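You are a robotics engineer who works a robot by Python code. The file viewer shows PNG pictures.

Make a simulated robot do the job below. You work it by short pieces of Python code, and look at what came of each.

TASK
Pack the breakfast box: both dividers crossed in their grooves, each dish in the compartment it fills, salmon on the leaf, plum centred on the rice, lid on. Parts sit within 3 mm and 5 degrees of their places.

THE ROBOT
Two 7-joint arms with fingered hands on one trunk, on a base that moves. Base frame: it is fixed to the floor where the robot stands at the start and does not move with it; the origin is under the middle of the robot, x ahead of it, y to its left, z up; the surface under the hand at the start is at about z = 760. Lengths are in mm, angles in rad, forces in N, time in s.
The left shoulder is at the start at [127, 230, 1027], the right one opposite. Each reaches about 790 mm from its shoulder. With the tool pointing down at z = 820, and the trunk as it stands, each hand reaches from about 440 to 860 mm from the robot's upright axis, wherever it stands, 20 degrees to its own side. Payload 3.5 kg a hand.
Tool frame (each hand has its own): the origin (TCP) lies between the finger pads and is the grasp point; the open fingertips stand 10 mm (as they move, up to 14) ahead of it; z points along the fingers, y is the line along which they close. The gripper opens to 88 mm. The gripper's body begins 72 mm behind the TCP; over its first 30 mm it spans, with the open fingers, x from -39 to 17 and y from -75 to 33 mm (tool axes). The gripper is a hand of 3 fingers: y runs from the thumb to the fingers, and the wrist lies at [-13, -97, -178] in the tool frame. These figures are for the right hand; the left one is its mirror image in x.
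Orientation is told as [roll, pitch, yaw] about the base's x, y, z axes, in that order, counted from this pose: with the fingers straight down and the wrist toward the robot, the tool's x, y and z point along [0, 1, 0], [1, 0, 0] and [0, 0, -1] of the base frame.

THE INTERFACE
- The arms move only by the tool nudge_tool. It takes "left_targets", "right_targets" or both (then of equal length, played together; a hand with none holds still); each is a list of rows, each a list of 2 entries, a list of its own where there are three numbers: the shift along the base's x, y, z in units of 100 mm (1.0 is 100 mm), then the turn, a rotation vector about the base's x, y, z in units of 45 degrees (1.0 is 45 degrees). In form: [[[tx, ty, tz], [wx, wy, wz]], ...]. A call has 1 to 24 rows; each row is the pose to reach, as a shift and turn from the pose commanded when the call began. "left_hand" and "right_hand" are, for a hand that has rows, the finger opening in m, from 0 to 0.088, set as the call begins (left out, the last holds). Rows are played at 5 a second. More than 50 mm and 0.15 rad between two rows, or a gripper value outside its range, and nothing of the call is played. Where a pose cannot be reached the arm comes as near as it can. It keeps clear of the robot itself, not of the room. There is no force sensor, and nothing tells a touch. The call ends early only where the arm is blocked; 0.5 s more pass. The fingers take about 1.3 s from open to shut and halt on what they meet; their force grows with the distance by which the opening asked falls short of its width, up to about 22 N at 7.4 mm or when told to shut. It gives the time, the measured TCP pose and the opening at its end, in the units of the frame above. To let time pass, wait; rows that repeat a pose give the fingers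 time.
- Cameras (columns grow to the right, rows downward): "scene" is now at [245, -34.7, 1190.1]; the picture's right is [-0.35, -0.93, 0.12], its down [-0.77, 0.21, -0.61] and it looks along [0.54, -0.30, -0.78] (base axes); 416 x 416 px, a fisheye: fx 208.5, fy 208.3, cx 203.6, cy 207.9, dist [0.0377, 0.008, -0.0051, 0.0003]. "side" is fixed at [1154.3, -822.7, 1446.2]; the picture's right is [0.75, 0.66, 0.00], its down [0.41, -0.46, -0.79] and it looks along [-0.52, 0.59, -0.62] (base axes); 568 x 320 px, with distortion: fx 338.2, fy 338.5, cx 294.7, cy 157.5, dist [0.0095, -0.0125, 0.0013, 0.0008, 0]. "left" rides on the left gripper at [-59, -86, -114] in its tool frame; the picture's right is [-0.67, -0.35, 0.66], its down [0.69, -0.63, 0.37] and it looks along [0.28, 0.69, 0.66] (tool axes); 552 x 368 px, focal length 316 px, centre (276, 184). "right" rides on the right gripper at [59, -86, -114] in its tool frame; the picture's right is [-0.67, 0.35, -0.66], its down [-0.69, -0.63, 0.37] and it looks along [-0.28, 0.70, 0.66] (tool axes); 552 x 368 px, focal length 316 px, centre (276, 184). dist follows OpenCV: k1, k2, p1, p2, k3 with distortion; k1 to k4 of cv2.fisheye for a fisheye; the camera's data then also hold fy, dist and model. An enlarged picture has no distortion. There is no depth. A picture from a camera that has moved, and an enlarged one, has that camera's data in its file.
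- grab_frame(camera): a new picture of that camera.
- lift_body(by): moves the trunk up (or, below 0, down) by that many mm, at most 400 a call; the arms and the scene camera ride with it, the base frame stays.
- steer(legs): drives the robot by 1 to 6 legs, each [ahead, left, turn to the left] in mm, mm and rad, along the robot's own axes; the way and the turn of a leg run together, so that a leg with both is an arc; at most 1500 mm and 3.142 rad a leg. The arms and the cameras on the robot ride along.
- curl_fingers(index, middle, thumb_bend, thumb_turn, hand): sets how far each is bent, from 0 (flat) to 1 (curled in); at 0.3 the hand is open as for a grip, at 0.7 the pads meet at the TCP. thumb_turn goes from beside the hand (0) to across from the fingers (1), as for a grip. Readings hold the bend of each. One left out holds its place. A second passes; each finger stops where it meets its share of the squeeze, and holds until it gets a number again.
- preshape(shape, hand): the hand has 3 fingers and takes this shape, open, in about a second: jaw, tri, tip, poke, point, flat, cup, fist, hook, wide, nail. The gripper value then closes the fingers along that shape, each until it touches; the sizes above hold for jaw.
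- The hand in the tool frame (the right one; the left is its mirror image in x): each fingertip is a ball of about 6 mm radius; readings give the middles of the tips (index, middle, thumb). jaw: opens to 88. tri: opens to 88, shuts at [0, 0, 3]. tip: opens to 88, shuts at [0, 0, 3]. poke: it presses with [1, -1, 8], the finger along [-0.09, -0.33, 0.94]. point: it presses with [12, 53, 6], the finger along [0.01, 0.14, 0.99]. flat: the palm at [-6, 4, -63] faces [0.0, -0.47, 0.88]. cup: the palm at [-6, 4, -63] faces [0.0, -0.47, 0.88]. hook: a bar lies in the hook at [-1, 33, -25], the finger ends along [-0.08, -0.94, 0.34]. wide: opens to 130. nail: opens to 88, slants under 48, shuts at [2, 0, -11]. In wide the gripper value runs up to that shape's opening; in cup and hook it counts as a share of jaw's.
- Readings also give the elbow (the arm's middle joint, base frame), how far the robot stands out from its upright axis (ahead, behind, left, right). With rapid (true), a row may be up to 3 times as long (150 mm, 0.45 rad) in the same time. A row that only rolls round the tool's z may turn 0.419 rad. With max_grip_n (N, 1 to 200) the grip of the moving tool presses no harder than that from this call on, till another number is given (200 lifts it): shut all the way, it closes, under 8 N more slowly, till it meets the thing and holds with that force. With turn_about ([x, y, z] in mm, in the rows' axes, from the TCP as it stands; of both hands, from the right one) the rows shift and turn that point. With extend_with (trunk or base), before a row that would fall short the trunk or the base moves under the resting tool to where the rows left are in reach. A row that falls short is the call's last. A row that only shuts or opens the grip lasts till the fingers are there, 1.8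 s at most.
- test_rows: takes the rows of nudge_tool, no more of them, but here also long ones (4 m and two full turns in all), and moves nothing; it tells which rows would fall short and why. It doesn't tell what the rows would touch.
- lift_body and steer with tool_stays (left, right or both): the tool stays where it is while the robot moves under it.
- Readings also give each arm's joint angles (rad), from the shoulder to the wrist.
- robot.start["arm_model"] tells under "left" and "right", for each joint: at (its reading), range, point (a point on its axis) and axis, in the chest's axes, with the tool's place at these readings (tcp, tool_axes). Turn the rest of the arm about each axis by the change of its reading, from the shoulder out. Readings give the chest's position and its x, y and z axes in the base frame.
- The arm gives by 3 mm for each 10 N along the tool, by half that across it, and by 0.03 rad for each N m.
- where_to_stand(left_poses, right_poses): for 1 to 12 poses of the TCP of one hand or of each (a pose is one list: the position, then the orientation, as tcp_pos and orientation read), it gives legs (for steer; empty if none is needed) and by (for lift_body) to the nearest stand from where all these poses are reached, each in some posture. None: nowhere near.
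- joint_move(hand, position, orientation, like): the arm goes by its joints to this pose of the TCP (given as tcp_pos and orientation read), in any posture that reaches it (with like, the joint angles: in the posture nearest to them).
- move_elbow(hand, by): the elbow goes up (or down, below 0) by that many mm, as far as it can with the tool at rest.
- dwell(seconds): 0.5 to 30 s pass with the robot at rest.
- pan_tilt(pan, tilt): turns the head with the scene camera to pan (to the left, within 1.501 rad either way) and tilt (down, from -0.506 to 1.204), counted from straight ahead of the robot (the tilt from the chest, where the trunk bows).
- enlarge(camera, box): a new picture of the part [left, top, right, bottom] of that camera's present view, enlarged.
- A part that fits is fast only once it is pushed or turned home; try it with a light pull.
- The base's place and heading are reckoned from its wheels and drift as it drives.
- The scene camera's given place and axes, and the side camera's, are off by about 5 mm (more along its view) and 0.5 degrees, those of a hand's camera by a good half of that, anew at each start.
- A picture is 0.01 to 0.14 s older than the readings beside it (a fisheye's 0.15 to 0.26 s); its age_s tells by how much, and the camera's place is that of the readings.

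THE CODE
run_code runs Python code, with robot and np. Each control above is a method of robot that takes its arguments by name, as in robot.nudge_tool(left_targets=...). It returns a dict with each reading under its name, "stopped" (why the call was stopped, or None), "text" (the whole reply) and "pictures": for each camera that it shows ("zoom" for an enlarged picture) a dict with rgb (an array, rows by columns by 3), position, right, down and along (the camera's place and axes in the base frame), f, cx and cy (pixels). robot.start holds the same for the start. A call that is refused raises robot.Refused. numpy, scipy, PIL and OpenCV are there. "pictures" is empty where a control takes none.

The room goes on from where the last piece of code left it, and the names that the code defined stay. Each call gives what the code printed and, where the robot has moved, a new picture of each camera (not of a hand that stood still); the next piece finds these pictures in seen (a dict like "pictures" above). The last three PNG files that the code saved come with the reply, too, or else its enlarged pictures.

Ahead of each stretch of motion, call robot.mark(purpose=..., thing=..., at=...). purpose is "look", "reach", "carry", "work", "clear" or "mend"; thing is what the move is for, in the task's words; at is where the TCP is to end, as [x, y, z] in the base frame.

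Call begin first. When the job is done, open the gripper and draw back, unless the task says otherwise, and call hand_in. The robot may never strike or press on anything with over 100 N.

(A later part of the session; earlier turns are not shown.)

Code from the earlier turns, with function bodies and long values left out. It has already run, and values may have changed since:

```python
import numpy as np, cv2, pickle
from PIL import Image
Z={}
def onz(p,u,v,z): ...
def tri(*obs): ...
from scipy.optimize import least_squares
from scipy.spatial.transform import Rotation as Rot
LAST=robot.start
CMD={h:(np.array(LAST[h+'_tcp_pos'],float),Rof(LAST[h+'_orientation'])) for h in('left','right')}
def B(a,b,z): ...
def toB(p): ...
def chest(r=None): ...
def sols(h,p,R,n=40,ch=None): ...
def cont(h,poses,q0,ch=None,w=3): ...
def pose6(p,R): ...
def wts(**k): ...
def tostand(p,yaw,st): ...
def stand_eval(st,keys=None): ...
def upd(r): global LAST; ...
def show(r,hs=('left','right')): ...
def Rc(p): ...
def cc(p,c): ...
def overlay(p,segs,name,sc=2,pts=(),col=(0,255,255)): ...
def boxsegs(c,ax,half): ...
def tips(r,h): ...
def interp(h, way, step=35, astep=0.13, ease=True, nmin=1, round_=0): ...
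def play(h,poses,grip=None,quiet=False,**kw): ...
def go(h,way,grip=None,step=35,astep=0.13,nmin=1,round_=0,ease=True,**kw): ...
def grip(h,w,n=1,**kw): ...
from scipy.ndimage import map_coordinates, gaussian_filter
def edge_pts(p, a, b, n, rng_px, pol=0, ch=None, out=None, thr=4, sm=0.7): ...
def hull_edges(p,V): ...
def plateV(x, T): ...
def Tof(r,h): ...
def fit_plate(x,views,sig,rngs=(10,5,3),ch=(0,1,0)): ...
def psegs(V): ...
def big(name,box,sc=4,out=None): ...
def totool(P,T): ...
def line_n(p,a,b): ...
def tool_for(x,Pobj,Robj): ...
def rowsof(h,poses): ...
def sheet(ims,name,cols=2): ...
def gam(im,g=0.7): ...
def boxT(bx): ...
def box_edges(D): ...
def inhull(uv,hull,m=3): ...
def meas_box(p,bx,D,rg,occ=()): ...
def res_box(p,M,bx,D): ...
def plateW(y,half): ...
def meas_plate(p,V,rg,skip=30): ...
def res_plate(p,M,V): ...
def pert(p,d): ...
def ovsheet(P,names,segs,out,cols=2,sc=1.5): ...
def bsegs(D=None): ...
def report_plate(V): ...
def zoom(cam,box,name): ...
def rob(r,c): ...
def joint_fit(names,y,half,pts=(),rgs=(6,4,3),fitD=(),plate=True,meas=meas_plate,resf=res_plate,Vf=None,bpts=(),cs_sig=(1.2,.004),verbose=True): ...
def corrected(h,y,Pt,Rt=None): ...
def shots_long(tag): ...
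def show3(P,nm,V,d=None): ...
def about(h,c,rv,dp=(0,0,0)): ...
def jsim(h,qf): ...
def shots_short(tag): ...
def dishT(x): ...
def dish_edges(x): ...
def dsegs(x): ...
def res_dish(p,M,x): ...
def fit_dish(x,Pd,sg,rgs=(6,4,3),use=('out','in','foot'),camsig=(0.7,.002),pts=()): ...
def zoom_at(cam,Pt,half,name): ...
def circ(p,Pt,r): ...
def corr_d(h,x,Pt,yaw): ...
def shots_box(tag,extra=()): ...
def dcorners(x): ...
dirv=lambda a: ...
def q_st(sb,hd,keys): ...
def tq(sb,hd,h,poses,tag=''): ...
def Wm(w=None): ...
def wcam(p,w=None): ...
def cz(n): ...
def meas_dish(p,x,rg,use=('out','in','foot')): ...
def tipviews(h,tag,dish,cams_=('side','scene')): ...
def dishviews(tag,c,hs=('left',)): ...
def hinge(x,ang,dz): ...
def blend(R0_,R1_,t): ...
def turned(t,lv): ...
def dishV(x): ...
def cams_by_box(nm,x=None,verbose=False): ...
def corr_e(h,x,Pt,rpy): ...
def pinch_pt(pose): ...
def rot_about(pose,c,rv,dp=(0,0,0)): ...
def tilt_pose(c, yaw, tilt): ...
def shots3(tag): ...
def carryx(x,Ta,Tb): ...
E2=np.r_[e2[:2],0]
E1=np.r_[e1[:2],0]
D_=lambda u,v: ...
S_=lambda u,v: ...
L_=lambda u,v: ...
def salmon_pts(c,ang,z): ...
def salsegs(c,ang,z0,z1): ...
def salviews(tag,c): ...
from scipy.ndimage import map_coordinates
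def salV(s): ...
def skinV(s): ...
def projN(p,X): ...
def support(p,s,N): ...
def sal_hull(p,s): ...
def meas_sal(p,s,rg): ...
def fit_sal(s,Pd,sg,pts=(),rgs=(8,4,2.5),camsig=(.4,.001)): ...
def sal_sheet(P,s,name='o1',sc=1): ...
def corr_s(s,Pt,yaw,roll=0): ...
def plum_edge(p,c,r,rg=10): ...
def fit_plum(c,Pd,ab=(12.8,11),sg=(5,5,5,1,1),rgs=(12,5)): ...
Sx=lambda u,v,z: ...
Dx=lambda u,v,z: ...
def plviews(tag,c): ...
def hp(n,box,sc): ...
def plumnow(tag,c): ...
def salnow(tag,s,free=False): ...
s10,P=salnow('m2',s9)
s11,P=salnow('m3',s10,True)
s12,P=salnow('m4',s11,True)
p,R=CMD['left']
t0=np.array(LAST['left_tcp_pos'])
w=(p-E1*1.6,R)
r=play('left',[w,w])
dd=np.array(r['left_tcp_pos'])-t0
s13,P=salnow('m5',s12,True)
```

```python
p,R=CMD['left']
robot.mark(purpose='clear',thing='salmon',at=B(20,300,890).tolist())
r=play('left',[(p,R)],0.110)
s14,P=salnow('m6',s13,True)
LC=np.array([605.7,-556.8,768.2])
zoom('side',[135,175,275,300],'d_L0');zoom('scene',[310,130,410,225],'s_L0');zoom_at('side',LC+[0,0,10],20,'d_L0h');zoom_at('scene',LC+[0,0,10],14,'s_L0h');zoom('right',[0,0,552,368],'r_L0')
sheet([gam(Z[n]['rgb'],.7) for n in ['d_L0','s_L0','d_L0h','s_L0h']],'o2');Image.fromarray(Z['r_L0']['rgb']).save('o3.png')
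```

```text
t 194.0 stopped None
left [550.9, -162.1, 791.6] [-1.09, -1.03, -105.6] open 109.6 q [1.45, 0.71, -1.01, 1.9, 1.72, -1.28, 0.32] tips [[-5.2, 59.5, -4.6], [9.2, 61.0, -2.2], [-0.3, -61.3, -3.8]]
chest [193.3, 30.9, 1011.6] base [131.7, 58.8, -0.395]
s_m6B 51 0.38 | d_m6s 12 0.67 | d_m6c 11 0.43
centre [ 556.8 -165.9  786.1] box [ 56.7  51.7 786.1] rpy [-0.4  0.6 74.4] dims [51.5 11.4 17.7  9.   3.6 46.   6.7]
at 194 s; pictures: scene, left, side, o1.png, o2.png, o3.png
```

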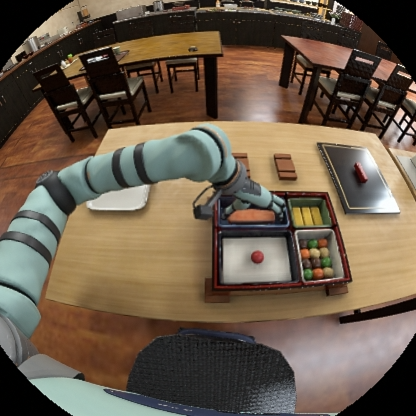

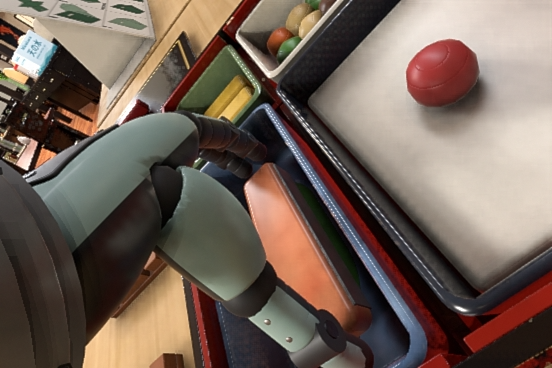

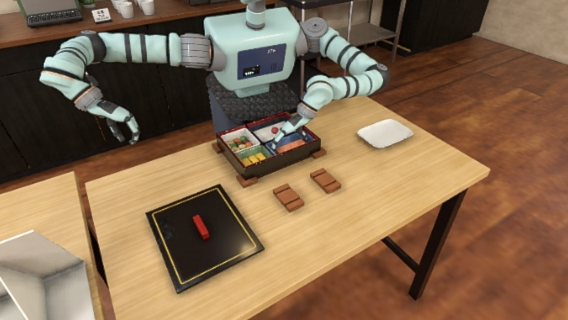

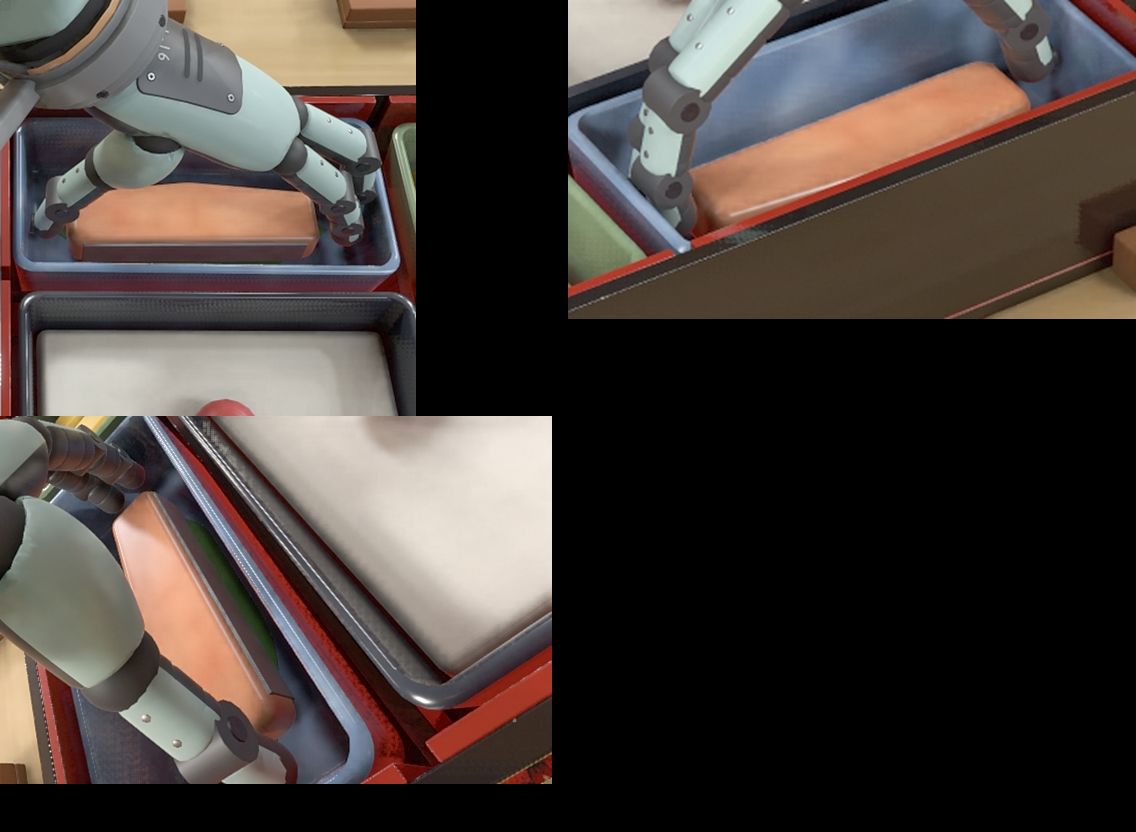

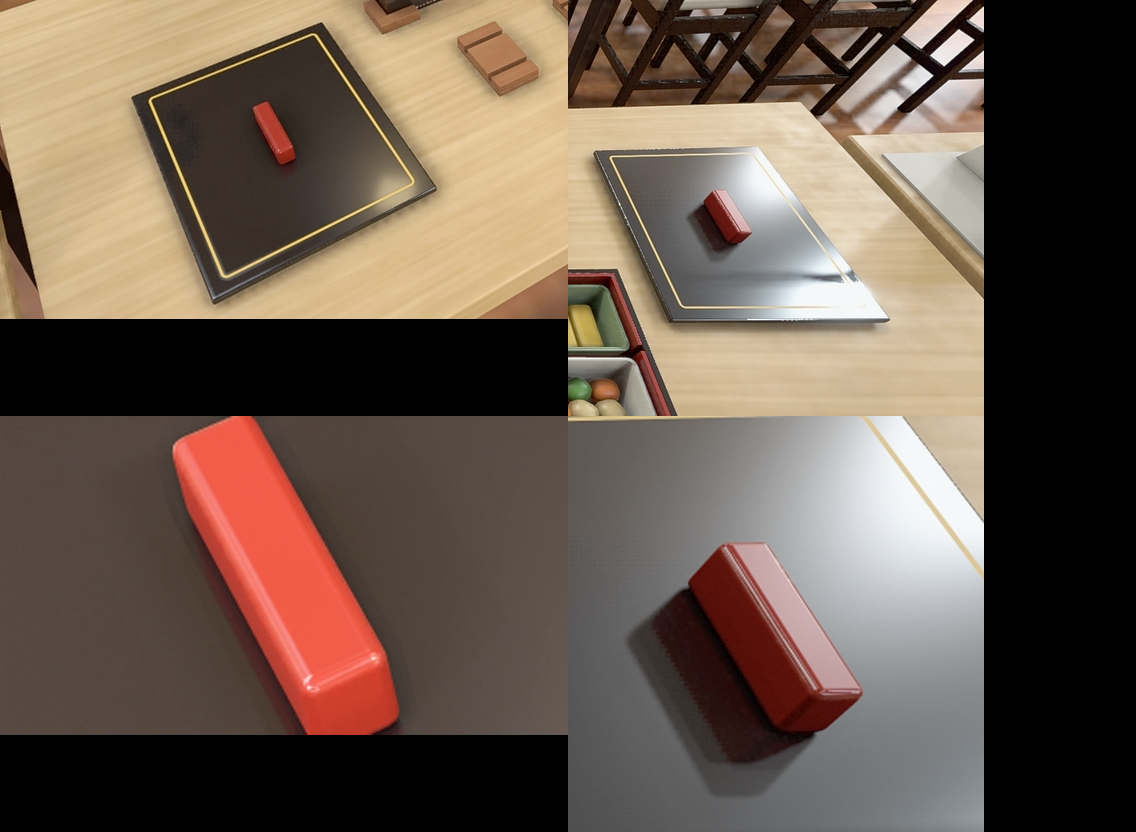

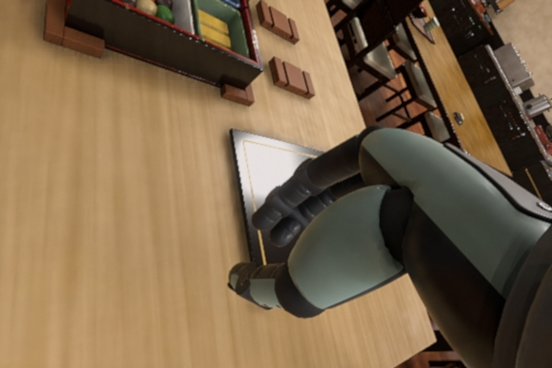

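```python
p,R=CMD['left'];w=(p+E1*3.0,R)
robot.mark(purpose='mend',thing='salmon',at=(w[0]+E1*1.7).tolist())
r=play('left',[w])
r=play('left',[w],0.0,max_grip_n=2)
t0=np.array(r['left_tcp_pos']);w=(w[0]+E1*1.6,R)
r=play('left',[w]*4);dd=np.array(r['left_tcp_pos'])-t0;print(dd@E1,dd@E2,dd[2])
s15,P=salnow('m7',s14,True)
```

```text
t 194.5 stopped None
left [555.6, -162.4, 791.6] [-1.09, -0.97, -105.6] open 109.1 q [1.45, 0.71, -1.01, 1.88, 1.73, -1.28, 0.3] tips [[-5.2, 59.5, -4.6], [9.2, 61.0, -2.2], [-0.1, -61.4, -5.1]]
chest [193.4, 30.8, 1011.6] base [131.7, 58.8, -0.395]
t 195.4 stopped None
left [555.5, -162.4, 791.6] [-1.09, -1.09, -105.6] open 103.4 q [1.45, 0.71, -1.01, 1.88, 1.73, -1.28, 0.3] tips [[-5.0, 55.4, -1.9], [9.3, 56.4, 0.0], [0.4, -59.4, -2.5]]
chest [193.4, 30.8, 1011.6] base [131.7, 58.8, -0.395]
t 196.5 stopped None
left [557.1, -162.6, 791.1] [-1.09, -1.09, -105.6] open 100.8 q [1.45, 0.71, -1.01, 1.88, 1.73, -1.28, 0.3] tips [[-5.5, 54.7, -1.1], [9.2, 55.1, 1.3], [-0.3, -57.4, -2.5]]
chest [193.1, 30.9, 1011.6] base [131.7, 58.8, -0.395]
1.5935779390172433 0.24598648799806683 -0.5
s_m7B 43 0.38 | d_m7s 6 0.28 | d_m7c 4 0.07
centre [ 557.7 -165.3  786.1] box [ 57.4  52.5 786.1] rpy [-0.4  0.6 74.2] dims [50.4 11.4 17.7  9.   3.6 46.   6.7]
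at 197 s; pictures: scene, left, side, o1.png
```

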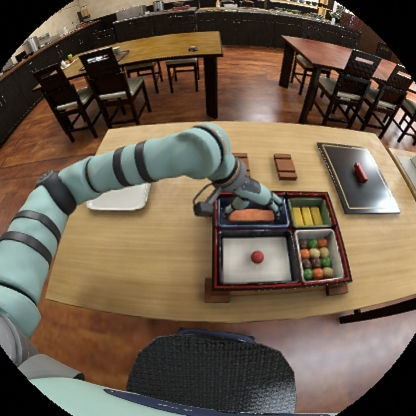

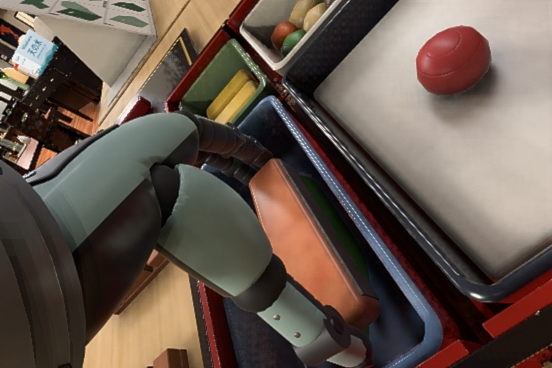

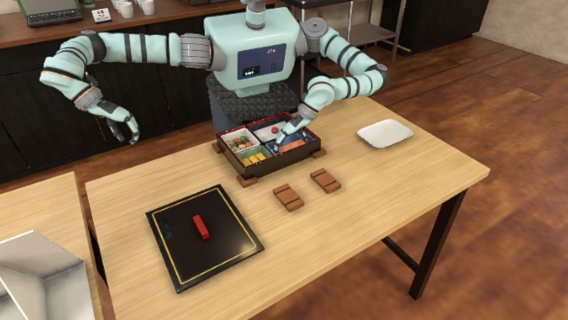

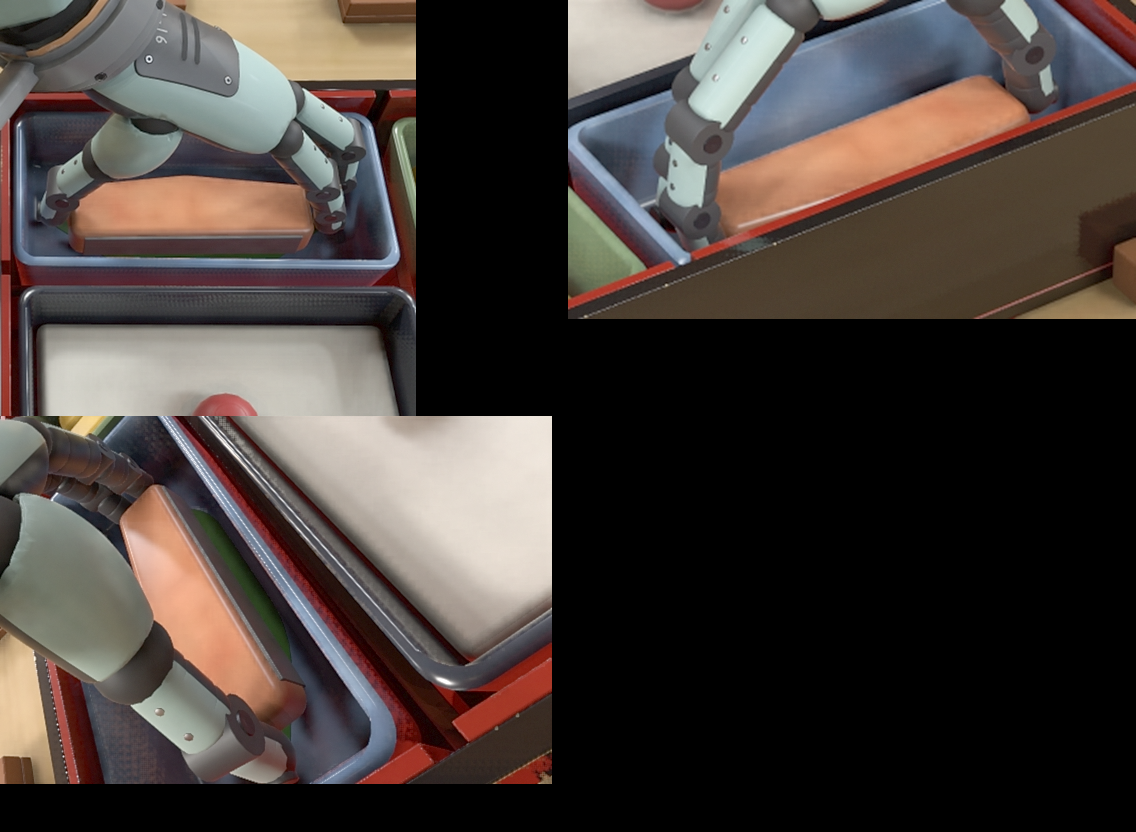

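```python
p,R=CMD['left'];t0=np.array(LAST['left_tcp_pos']);w=(p+E1*1.1-E2*1.4,R)
r=play('left',[w]*4);dd=np.array(r['left_tcp_pos'])-t0;print(dd@E1,dd@E2,dd[2])
s16,P=salnow('m8',s15,True)
sal_sheet({'a':P['s_m8B'],'b':P['d_m8s']},s16,'o1',1.5)
```

```text
t 197.4 stopped None
left [557.9, -163.7, 790.9] [-1.09, -1.09, -105.6] open 100.7 q [1.45, 0.71, -1.01, 1.87, 1.74, -1.28, 0.29] tips [[-4.3, 54.2, -0.9], [9.6, 54.6, 1.7], [-0.3, -57.2, -2.4]]
chest [193.2, 31.0, 1011.6] base [131.7, 58.8, -0.395]
1.0707481882009995 -0.8387480655501934 -0.20000000000004547
s_m8B 41 0.26 | d_m8s 5 0.13 | d_m8c 4 0.19
centre [ 559.6 -166.4  786.1] box [ 59.5  52.  786.1] rpy [-0.4  0.6 74.7] dims [49.7 11.4 17.7  9.   3.6 46.   6.7]
at 197 s; pictures: scene, side, o1.png
```

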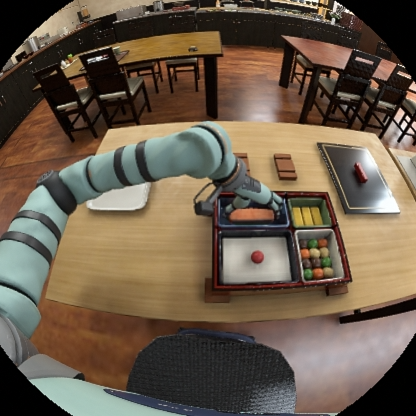

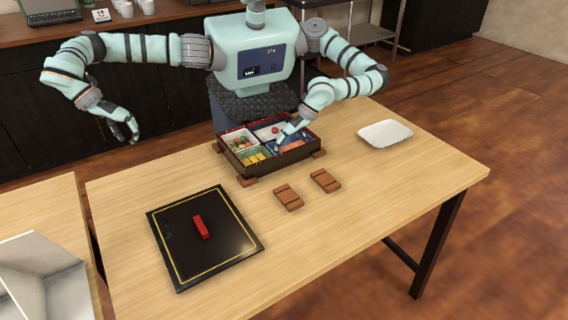

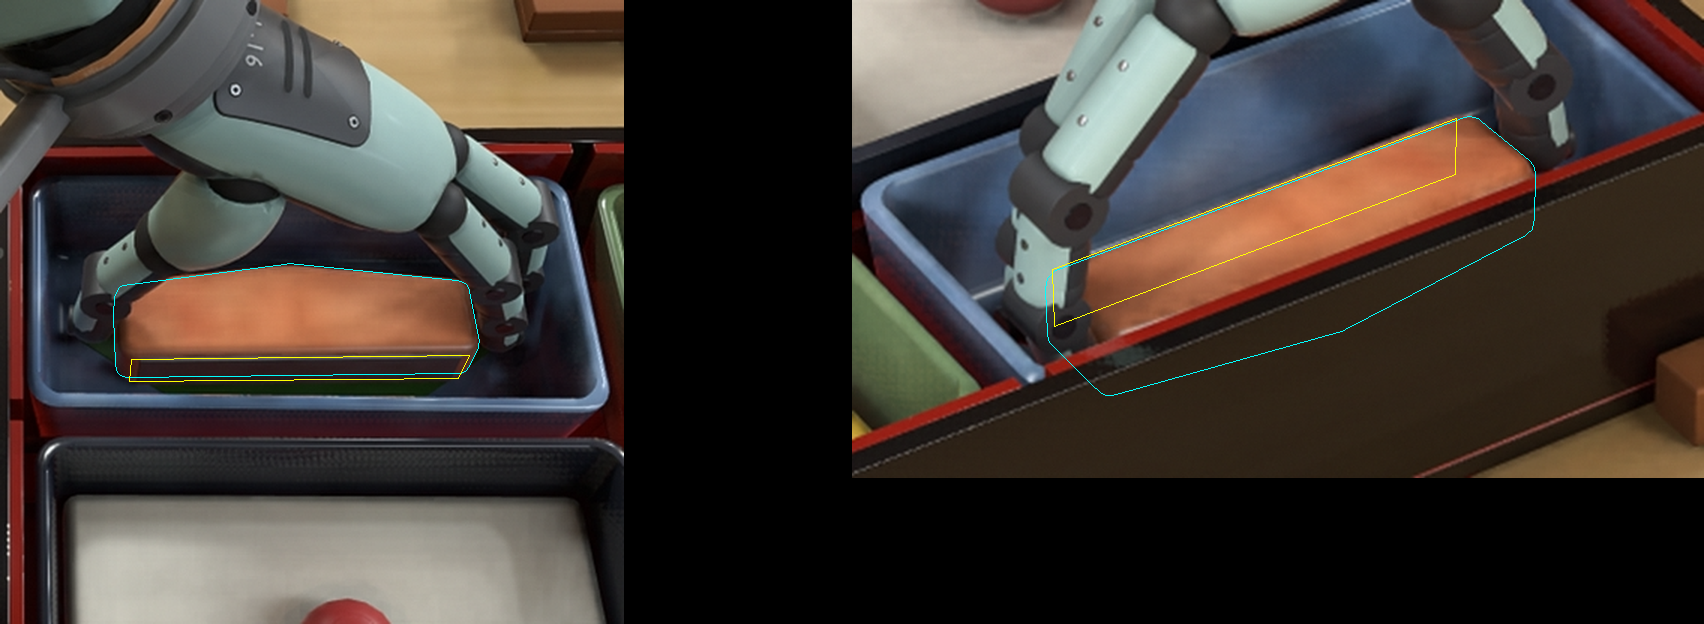

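```python
p,R=CMD['left']
robot.mark(purpose='clear',thing='salmon',at=B(20,300,890).tolist())
r=play('left',[(p,R)],0.110)
s17,P=salnow('m9',s16,True)
sal_sheet({'a':P['s_m9B'],'b':P['d_m9s']},s17,'o1',1.5)
```

```text
t 198.5 stopped None
left [557.9, -163.8, 790.6] [-1.09, -1.09, -105.6] open 109.9 q [1.45, 0.71, -1.01, 1.87, 1.73, -1.28, 0.29] tips [[-5.1, 59.7, -3.5], [8.8, 60.6, -3.2], [0.4, -61.2, -4.9]]
chest [193.3, 30.9, 1011.6] base [131.7, 58.8, -0.395]
s_m9B 54 0.50 | d_m9s 14 0.29 | d_m9c 9 0.28
centre [ 559.5 -166.5  786.2] box [ 59.5  51.9 786.2] rpy [-0.4  0.5 74.5] dims [51.3 11.4 17.7  9.   3.6 46.   6.7]
at 199 s; pictures: scene, left, side, o1.png
```

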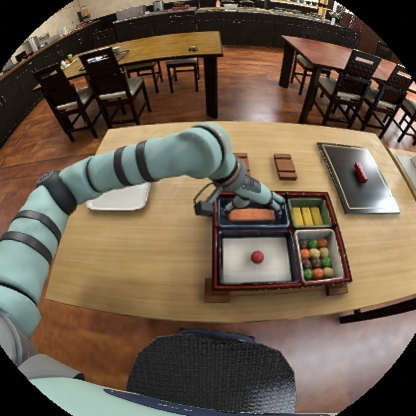

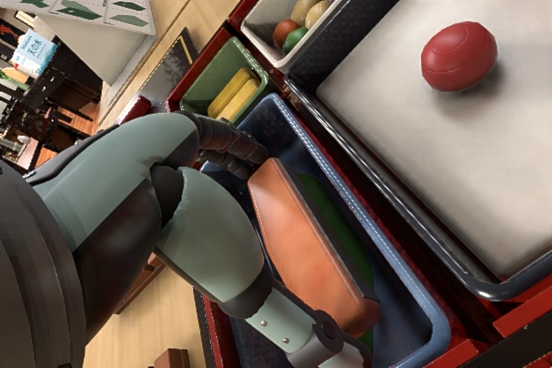

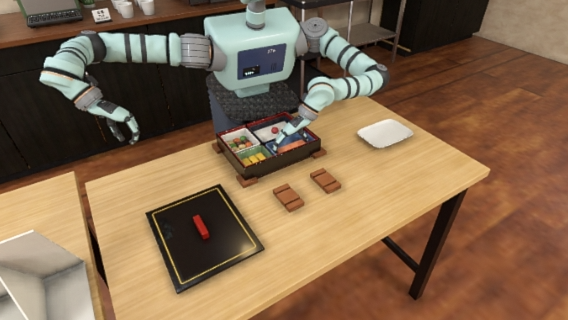

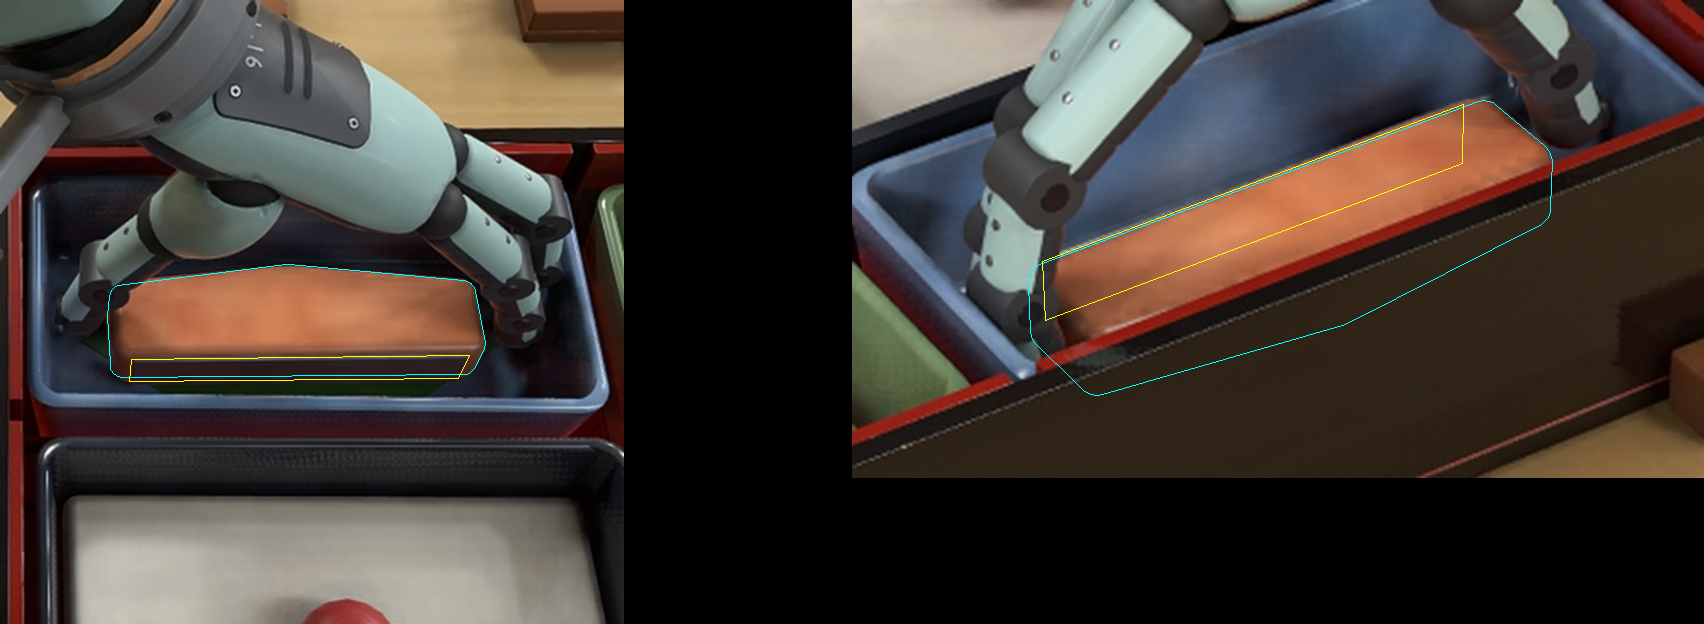

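```python
p,R=CMD['left'];w=(p-E1*2.8-E2*0.4,R)
robot.mark(purpose='mend',thing='salmon',at=(w[0]-E1*1.1).tolist())
r=play('left',[w])
r=play('left',[w],0.0,max_grip_n=2)
t0=np.array(r['left_tcp_pos']);w=(w[0]-E1*1.0-E2*0.4,R)
r=play('left',[w]*2);dd=np.array(r['left_tcp_pos'])-t0;print(dd@E1,dd@E2,dd[2])
if -1.7<dd@E1<-0.6:
    robot.mark(purpose='clear',thing='salmon',at=B(20,300,890).tolist())
    r=play('left',[w],0.110)
s18,P=salnow('m10',s17,True)
sal_sheet({'a':P['s_m10B'],'b':P['d_m10s']},s18,'o1',1.5)
```

```text
t 199.2 stopped None
left [553.7, -162.4, 789.9] [-1.09, -1.09, -105.6] open 109.5 q [1.45, 0.71, -1.01, 1.88, 1.72, -1.27, 0.3] tips [[-5.1, 59.7, -3.5], [9.0, 60.8, -2.6], [0.4, -61.2, -4.9]]
chest [193.3, 31.0, 1011.6] base [131.7, 58.8, -0.395]
t 200.1 stopped None
left [553.7, -162.8, 789.9] [-1.15, -1.15, -105.54] open 102.2 q [1.45, 0.71, -1.01, 1.88, 1.73, -1.27, 0.3] tips [[-5.3, 55.1, -0.3], [9.0, 55.3, -0.2], [0.2, -59.9, -3.3]]
chest [193.3, 30.8, 1011.6] base [131.7, 58.7, -0.395]
t 200.6 stopped None
left [553.8, -162.4, 791.4] [-1.03, -1.15, -105.65] open 101.4 q [1.45, 0.71, -1.01, 1.88, 1.72, -1.27, 0.3] tips [[-4.1, 53.6, -0.9], [9.0, 55.3, -0.2], [0.5, -57.8, -2.0]]
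chest [193.3, 30.8, 1011.6] base [131.7, 58.8, -0.395]
-0.01340955652214087 0.41209244568890835 1.5
s_m10B 38 0.30 | d_m10s 6 1.95 | d_m10c 6 0.59
centre [ 559.4 -165.9  786.3] box [ 59.2  52.4 786.3] rpy [-0.4  0.5 75.2] dims [50.  11.4 17.7  9.   3.6 46.   6.7]
at 201 s; pictures: scene, left, side, o1.png
```

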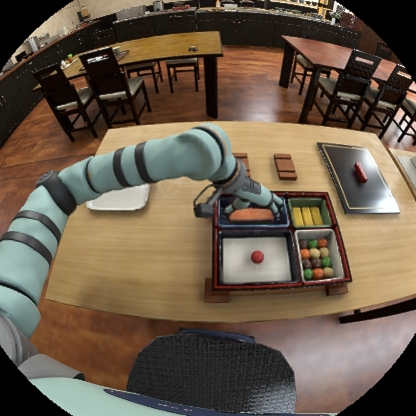

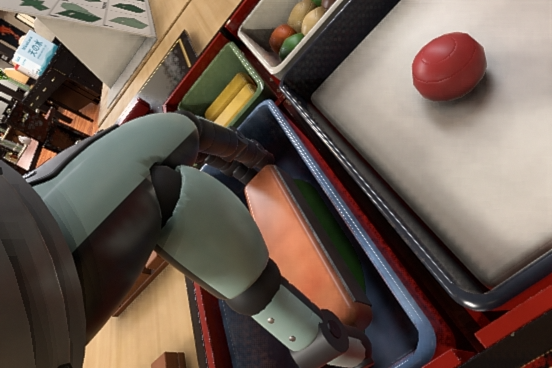

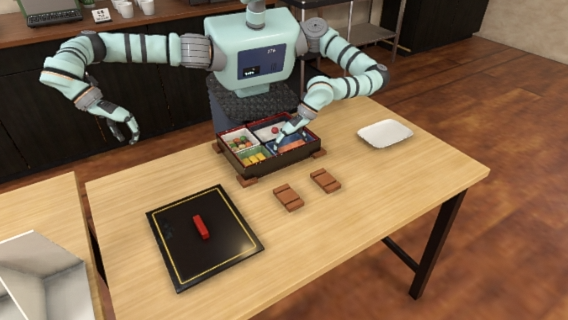

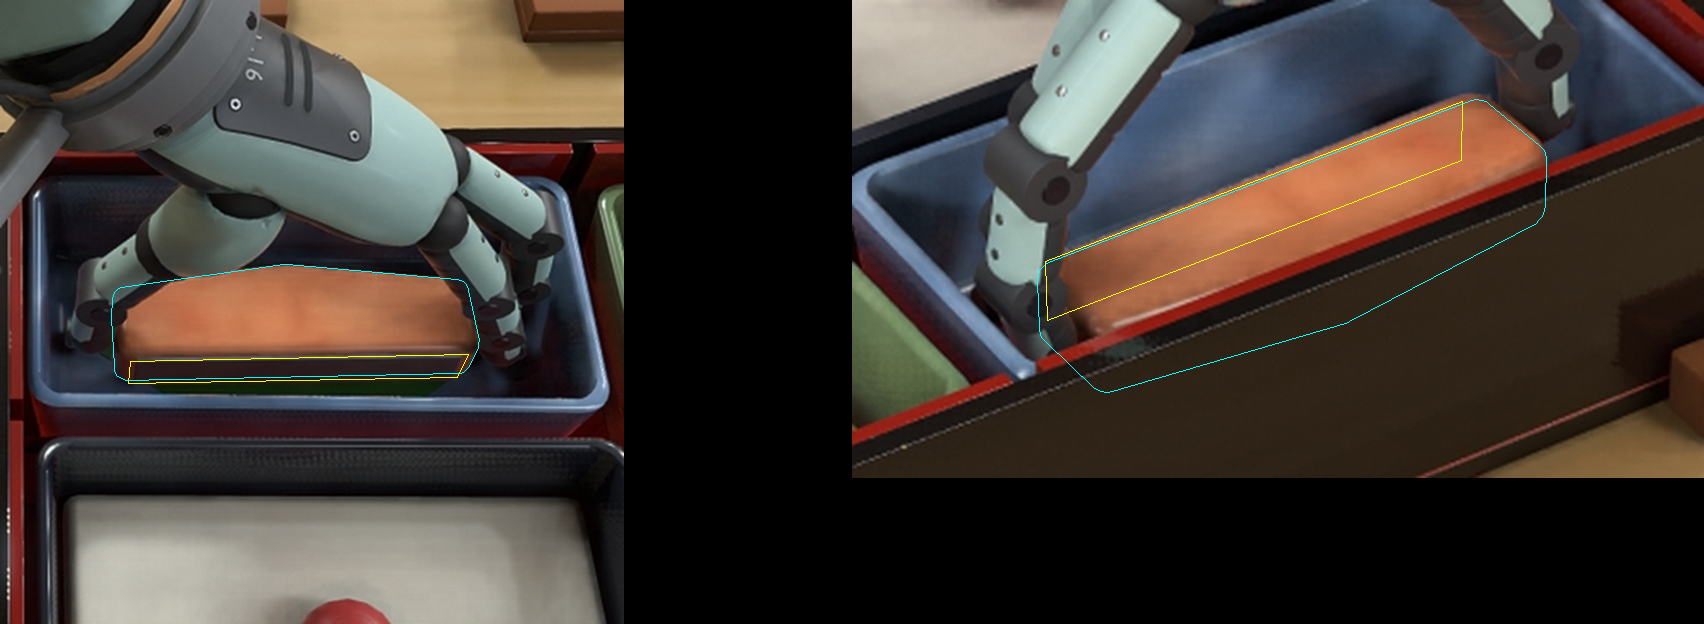

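```python
p,R=CMD['left'];w=(p-E1*0.7-E2*0.8+[0,0,-0.7],R)
r=play('left',[w]*3);dd=np.array(r['left_tcp_pos'])-t0;print(dd@E1,dd@E2,dd[2])
if -1.6<dd@E1<-0.45:
    robot.mark(purpose='clear',thing='salmon',at=B(20,300,890).tolist())
    r=play('left',[w],0.110)
s19,P=salnow('m11',s18,True)
sal_sheet({'a':P['s_m11B'],'b':P['d_m11s']},s19,'o1',1.5)
```

```text
t 201.3 stopped None
left [552.4, -163.6, 791.0] [-1.03, -1.15, -105.65] open 101.4 q [1.45, 0.71, -1.01, 1.89, 1.72, -1.27, 0.31] tips [[-5.3, 53.2, 0.4], [9.0, 55.3, -0.2], [0.5, -57.8, -2.0]]
chest [193.3, 30.9, 1011.6] base [131.7, 58.8, -0.395]
-1.031096327460099 -1.1255400319395334 1.1000000000000227
t 202.5 stopped None
left [552.5, -163.3, 790.7] [-0.92, -1.03, -105.65] open 109.7 q [1.45, 0.71, -1.01, 1.89, 1.72, -1.28, 0.31] tips [[-4.6, 61.5, -4.6], [8.8, 59.9, -2.6], [0.6, -61.4, -5.4]]
chest [193.4, 31.0, 1011.6] base [131.7, 58.8, -0.395]
s_m11B 39 0.49 | d_m11s 15 0.35 | d_m11c 15 0.27
centre [ 558.2 -164.5  786.3] box [ 57.7  53.5 786.3] rpy [-0.4  0.5 75.2] dims [49.4 11.4 17.7  9.   3.6 46.   6.7]
at 203 s; pictures: scene, left, side, o1.png
```

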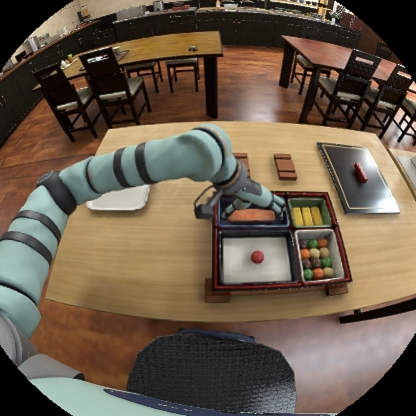

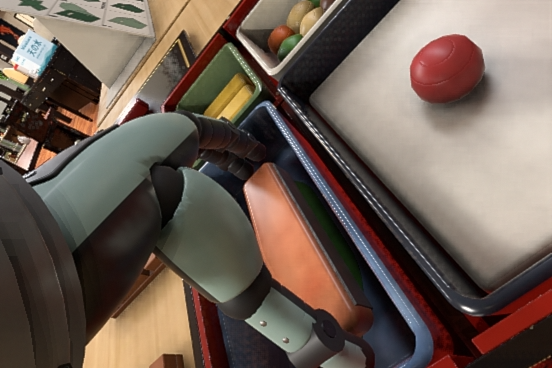

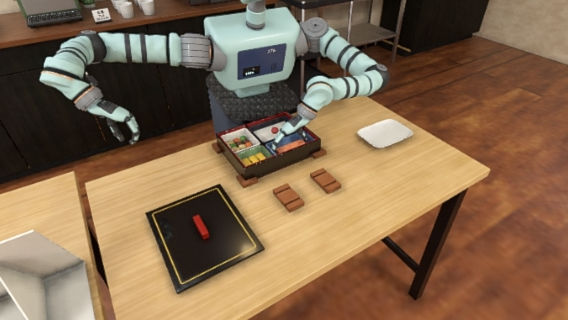

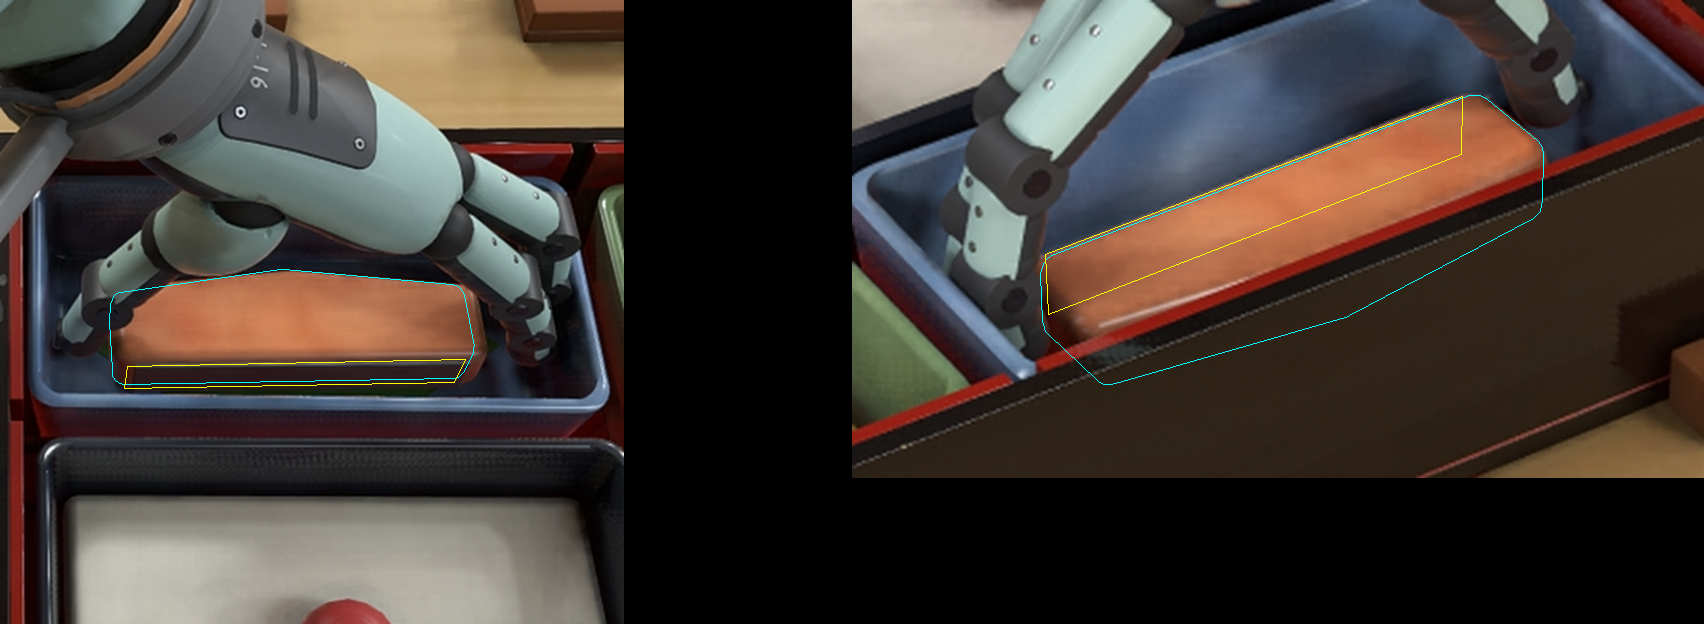

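```python
s_=s19.copy();s_[:3]=B(57.9,51.6,785.9);s_[6]=51.5;s_[3:6]=[0,0,np.radians(75)]
s19,P2=fit_sal(s_,{n:P[n] for n in ['s_m11B','d_m11s','d_m11c']},np.r_[3,3,.3,.002,.002,.04,.5,.1,.1,.1,.1,2,.5],(),rgs=(5,3,2.5),camsig=(.2,.0005))
sal_sheet({'a':P2['s_m11B'],'b':P2['d_m11s']},s19,'o1',1.5)
```

```text
s_m11B 48 0.31 | d_m11s 13 0.27 | d_m11c 10 0.30
centre [ 557.8 -166.3  785.9] box [ 57.8  51.6 785.9] rpy [ 0.  -0.  74.7] dims [51.5 11.4 17.7  9.   3.6 46.   6.7]
at 203 s; pictures: o1.png
```

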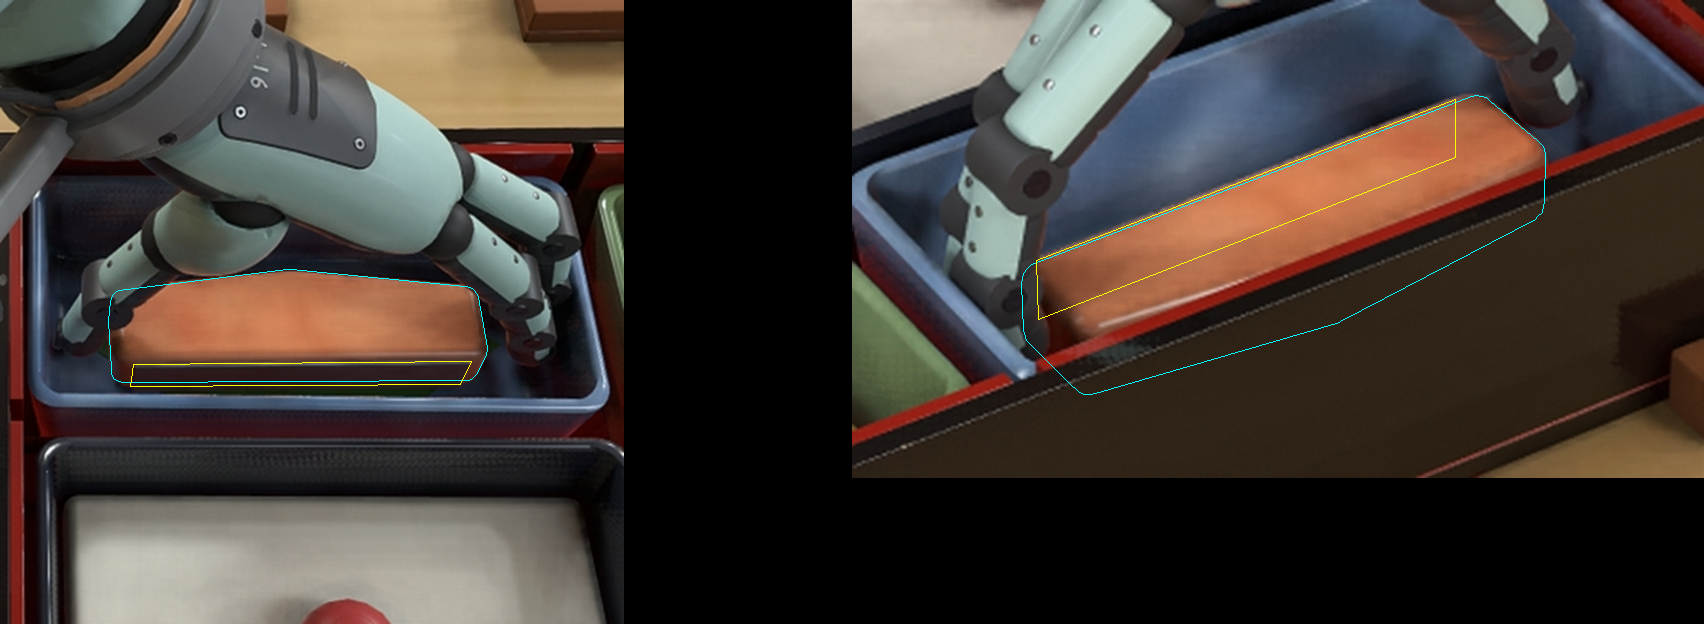

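```python
pdl,psl=cz('d_L0'),cz('s_L0')
KL=[]
for a,b in [((131,96),(322,320)),((322,22),(101,320)),((437,187),(26,150)),((211,299),(190,147))]:
    q,e=tri((pdl,*a),(psl,*b));KL.append(q);print(q.round(1),e)
KL=np.array(KL);print(KL.mean(0),[np.linalg.norm(KL[i]-KL[(i+1)%4]).round(1) for i in range(4)],[np.degrees(np.arctan2(*(KL[(i+1)%4]-KL[i])[1::-1])).round(1) for i in range(4)])
pdh,psh=cz('d_L0h'),cz('s_L0h')
for a,b in [((178,30),(291,273)),((312,272),(197,128)),((380,240),(158,129))]:
    q,e=tri((pdh,*a),(psh,*b));print('handle',q.round(1),e)
for cam,box,n in [('side',[160,270,200,298],'d_La'),('side',[240,235,275,260],'d_Lb'),('scene',[322,192,352,215],'s_La'),('right',[205,110,275,160],'r_La')]: zoom(cam,box,n)
sheet([gam(Z[n]['rgb'],.55) for n in ['d_La','d_Lb','s_La','r_La']],'o1')
```

```text
[ 445.6 -621.7  768.9] [0.5, 0.5]
[ 504.7 -416.5  767.5] [1.4, 1.4]
[ 767.1 -491.6  769.1] [0.6, 0.6]
[ 706.4 -696.3  769.6] [0.8, 0.8]
[ 605.93 -556.53  768.76] [np.float64(213.6), np.float64(272.9), np.float64(213.5), np.float64(271.2)] [np.float64(73.9), np.float64(-16.0), np.float64(-106.5), np.float64(164.0)]
handle [ 573.5 -554.6  788.6] [0.6, 0.6]
handle [ 636.9 -572.5  788.2] [0.0, 0.0]
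handle [ 640.1 -560.3  788.3] [0.0, 0.0]
at 203 s; pictures: o1.png
```

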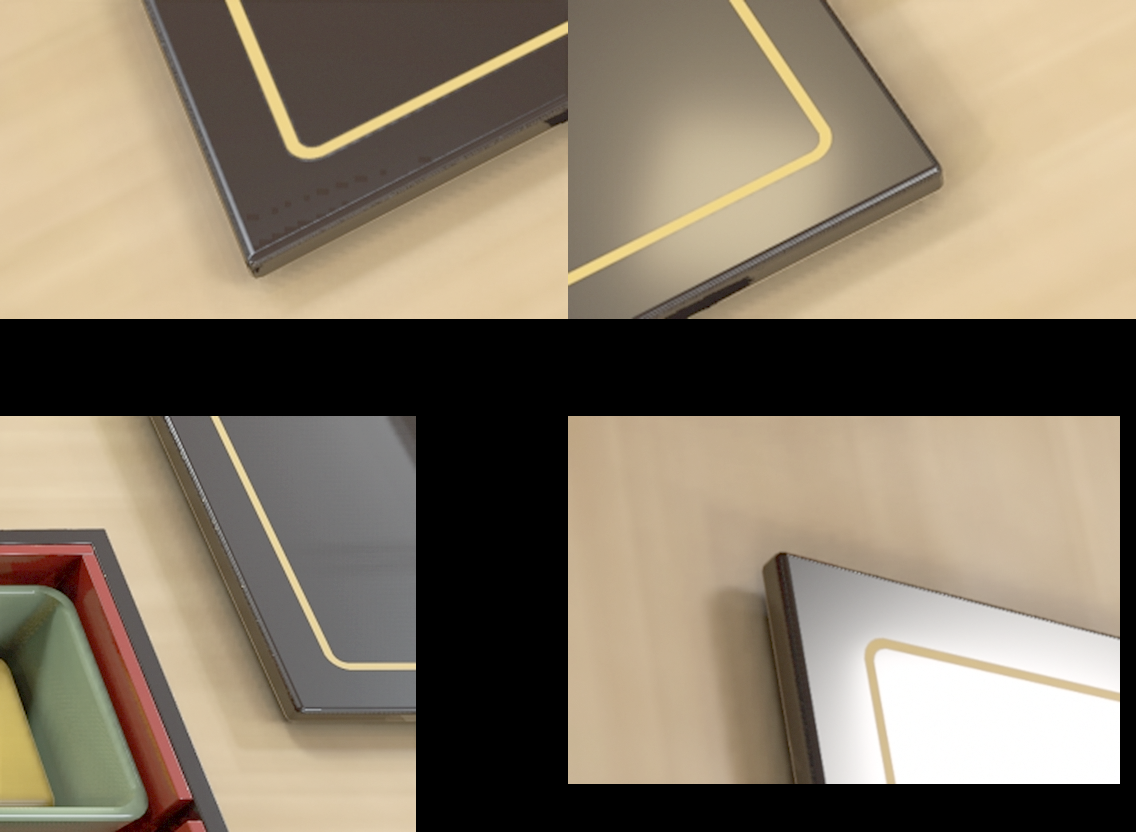

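```python
def lid_lines(l,half=None,z=0,trim=10):
    o,R=dishT(l);a,b=half if half is not None else l[6:8]
    return [(o+R@np.array(u),o+R@np.array(v)) for u,v in [((-a+trim,b,z),(a-trim,b,z)),((a,b-trim,z),(a,-b+trim,z)),((a-trim,-b,z),(-a+trim,-b,z)),((-a,-b+trim,z),(-a,b-trim,z))]]
def meas_gold(p,l,rg):
    im=gaussian_filter(p['rgb'].astype(float),(.6,.6,0));Y=(im[...,0]+im[...,1])/2-im[...,2];H,W=Y.shape;out=[]
    for k,(a,b) in enumerate(lid_lines(l)):
        for t in np.linspace(0,1,60):
            X=a+(b-a)*t;uv,zz=projN(p,np.array([X,X+(b-a)/np.linalg.norm(b-a)]))
            if zz.min()<20: continue
            d=uv[1]-uv[0];d/=np.linalg.norm(d);n=np.array([-d[1],d[0]]);wpx=max(2.5,2.2*p['f']/zz[0]);R_=rg*p['f']/zz[0]
            ts=np.arange(-R_-wpx,R_+wpx+.01,.25);Q=uv[0]+ts[:,None]*n
            if Q.min()<1 or Q[:,0].max()>W-2 or Q[:,1].max()>H-2: continue
            f=np.mean([map_coordinates(Y,[Q[:,1]+j*d[1],Q[:,0]+j*d[0]],order=1) for j in(-1,0,1)],0);w=int(wpx/.25)
            sc=np.minimum(f[w:-w]-f[:-2*w],f[w:-w]-f[2*w:])
            if len(sc)<3: continue
            i=sc.argmax()
            if sc[i]<22: continue
            seg=f[i:i+2*w+1];base=max(seg[0],seg[-1]);ww=np.clip(seg-base-.35*(seg.max()-base),0,None)
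            out.append((k,uv[0]+n*(ts[i:i+2*w+1]*ww).sum()/ww.sum()))
    return out
def res_gold(p,M,l):
    if not M: return np.zeros(0)
    L=lid_lines(l);o=np.array(p['position']);Ns=[]
    for a,b in L: n=np.cross(a-o,b-o);Ns.append(n/np.linalg.norm(n))
    K=np.array([m[0] for m in M]);Q=np.array([m[1] for m in M]);D=np.array(p['along'])+np.outer((Q[:,0]-p['cx'])/p['f'],p['right'])+np.outer((Q[:,1]-p['cy'])/p['f'],p['down'])
    return (D*np.array(Ns)[K]).sum(1)*p['f']
def fit_lid(l,Pd,sg,rgs=(7,4,2.5),camsig=(.3,.0007)):
    names=list(Pd);cs=sorted(set(n[0] for n in names));x0=np.r_[l,np.zeros(6*len(cs))];z=x0.copy();sg=np.r_[sg,np.tile([camsig[0]]*3+[camsig[1]]*3,len(cs))]
    un=lambda z:{n:cc(Pd[n],z[8+6*cs.index(n[0]):14+6*cs.index(n[0])]) for n in names}
    for rg in rgs:
        P=un(z);M={n:meas_gold(P[n],z[:8],rg) for n in names}
        def f(z):
            P=un(z);return np.r_[np.concatenate([rob(res_gold(P[n],M[n],z[:8]),.7)*.5 for n in names]),(z-x0)/sg]
        z=least_squares(f,z,x_scale=sg,max_nfev=30).x
    P=un(z);print(' | '.join('%s %d %.2f'%(n,len(M[n]),np.median(np.abs(res_gold(P[n],M[n],z[:8]))) if M[n] else 0) for n in names))
    print('centre',z[:3].round(2),'box',toB(z[:3]).round(2),'rpy',Rot.from_rotvec(z[3:6]).as_euler('xyz',degrees=True).round(2),'gold',z[6:8].round(2));return z[:8],P
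l0=np.r_[605.9,-556.5,768.7,0,0,np.radians(-16.2),122,92]
l0,PL_=fit_lid(l0,{n:cz(n) for n in ['d_L0','s_L0','d_La','d_Lb','s_La','r_La']},np.r_[5,5,3,.002,.002,.03,5,5],camsig=(1,.002))
def lidsegs(l): return lid_lines(l,trim=0)+lid_lines(l,(136.8,106.8),0,0)+lid_lines(l,(136.8,106.8),-5,0)
ovsheet(PL_,['d_La','d_Lb','s_La','r_La'],lidsegs(l0),'o1',sc=1)
ps=cz('s_right')
print('stand',[(onz(ps,u/2,v/2,761).round(0),toB(onz(ps,u/2,v/2,761)).round(0)) for u,v in [(615,408),(478,244)]])
print('lid',toB(l0[:3]))
```

```text
d_L0 240 0.05 | s_L0 182 0.04 | d_La 23 0.21 | d_Lb 24 0.06 | s_La 28 0.04 | r_La 21 0.06
centre [ 606.56 -555.5   770.95] box [ 211.29 -309.35  770.95] rpy [  0.01   0.03 -15.95] gold [121.8   91.52]
stand [(array([ 469., -799.,  761.]), array([ 146., -581.,  761.])), (array([ 653., -845.,  761.]), array([ 335., -575.,  761.]))]
lid [ 211.29 -309.35  770.95]
at 203 s; pictures: o1.png
```

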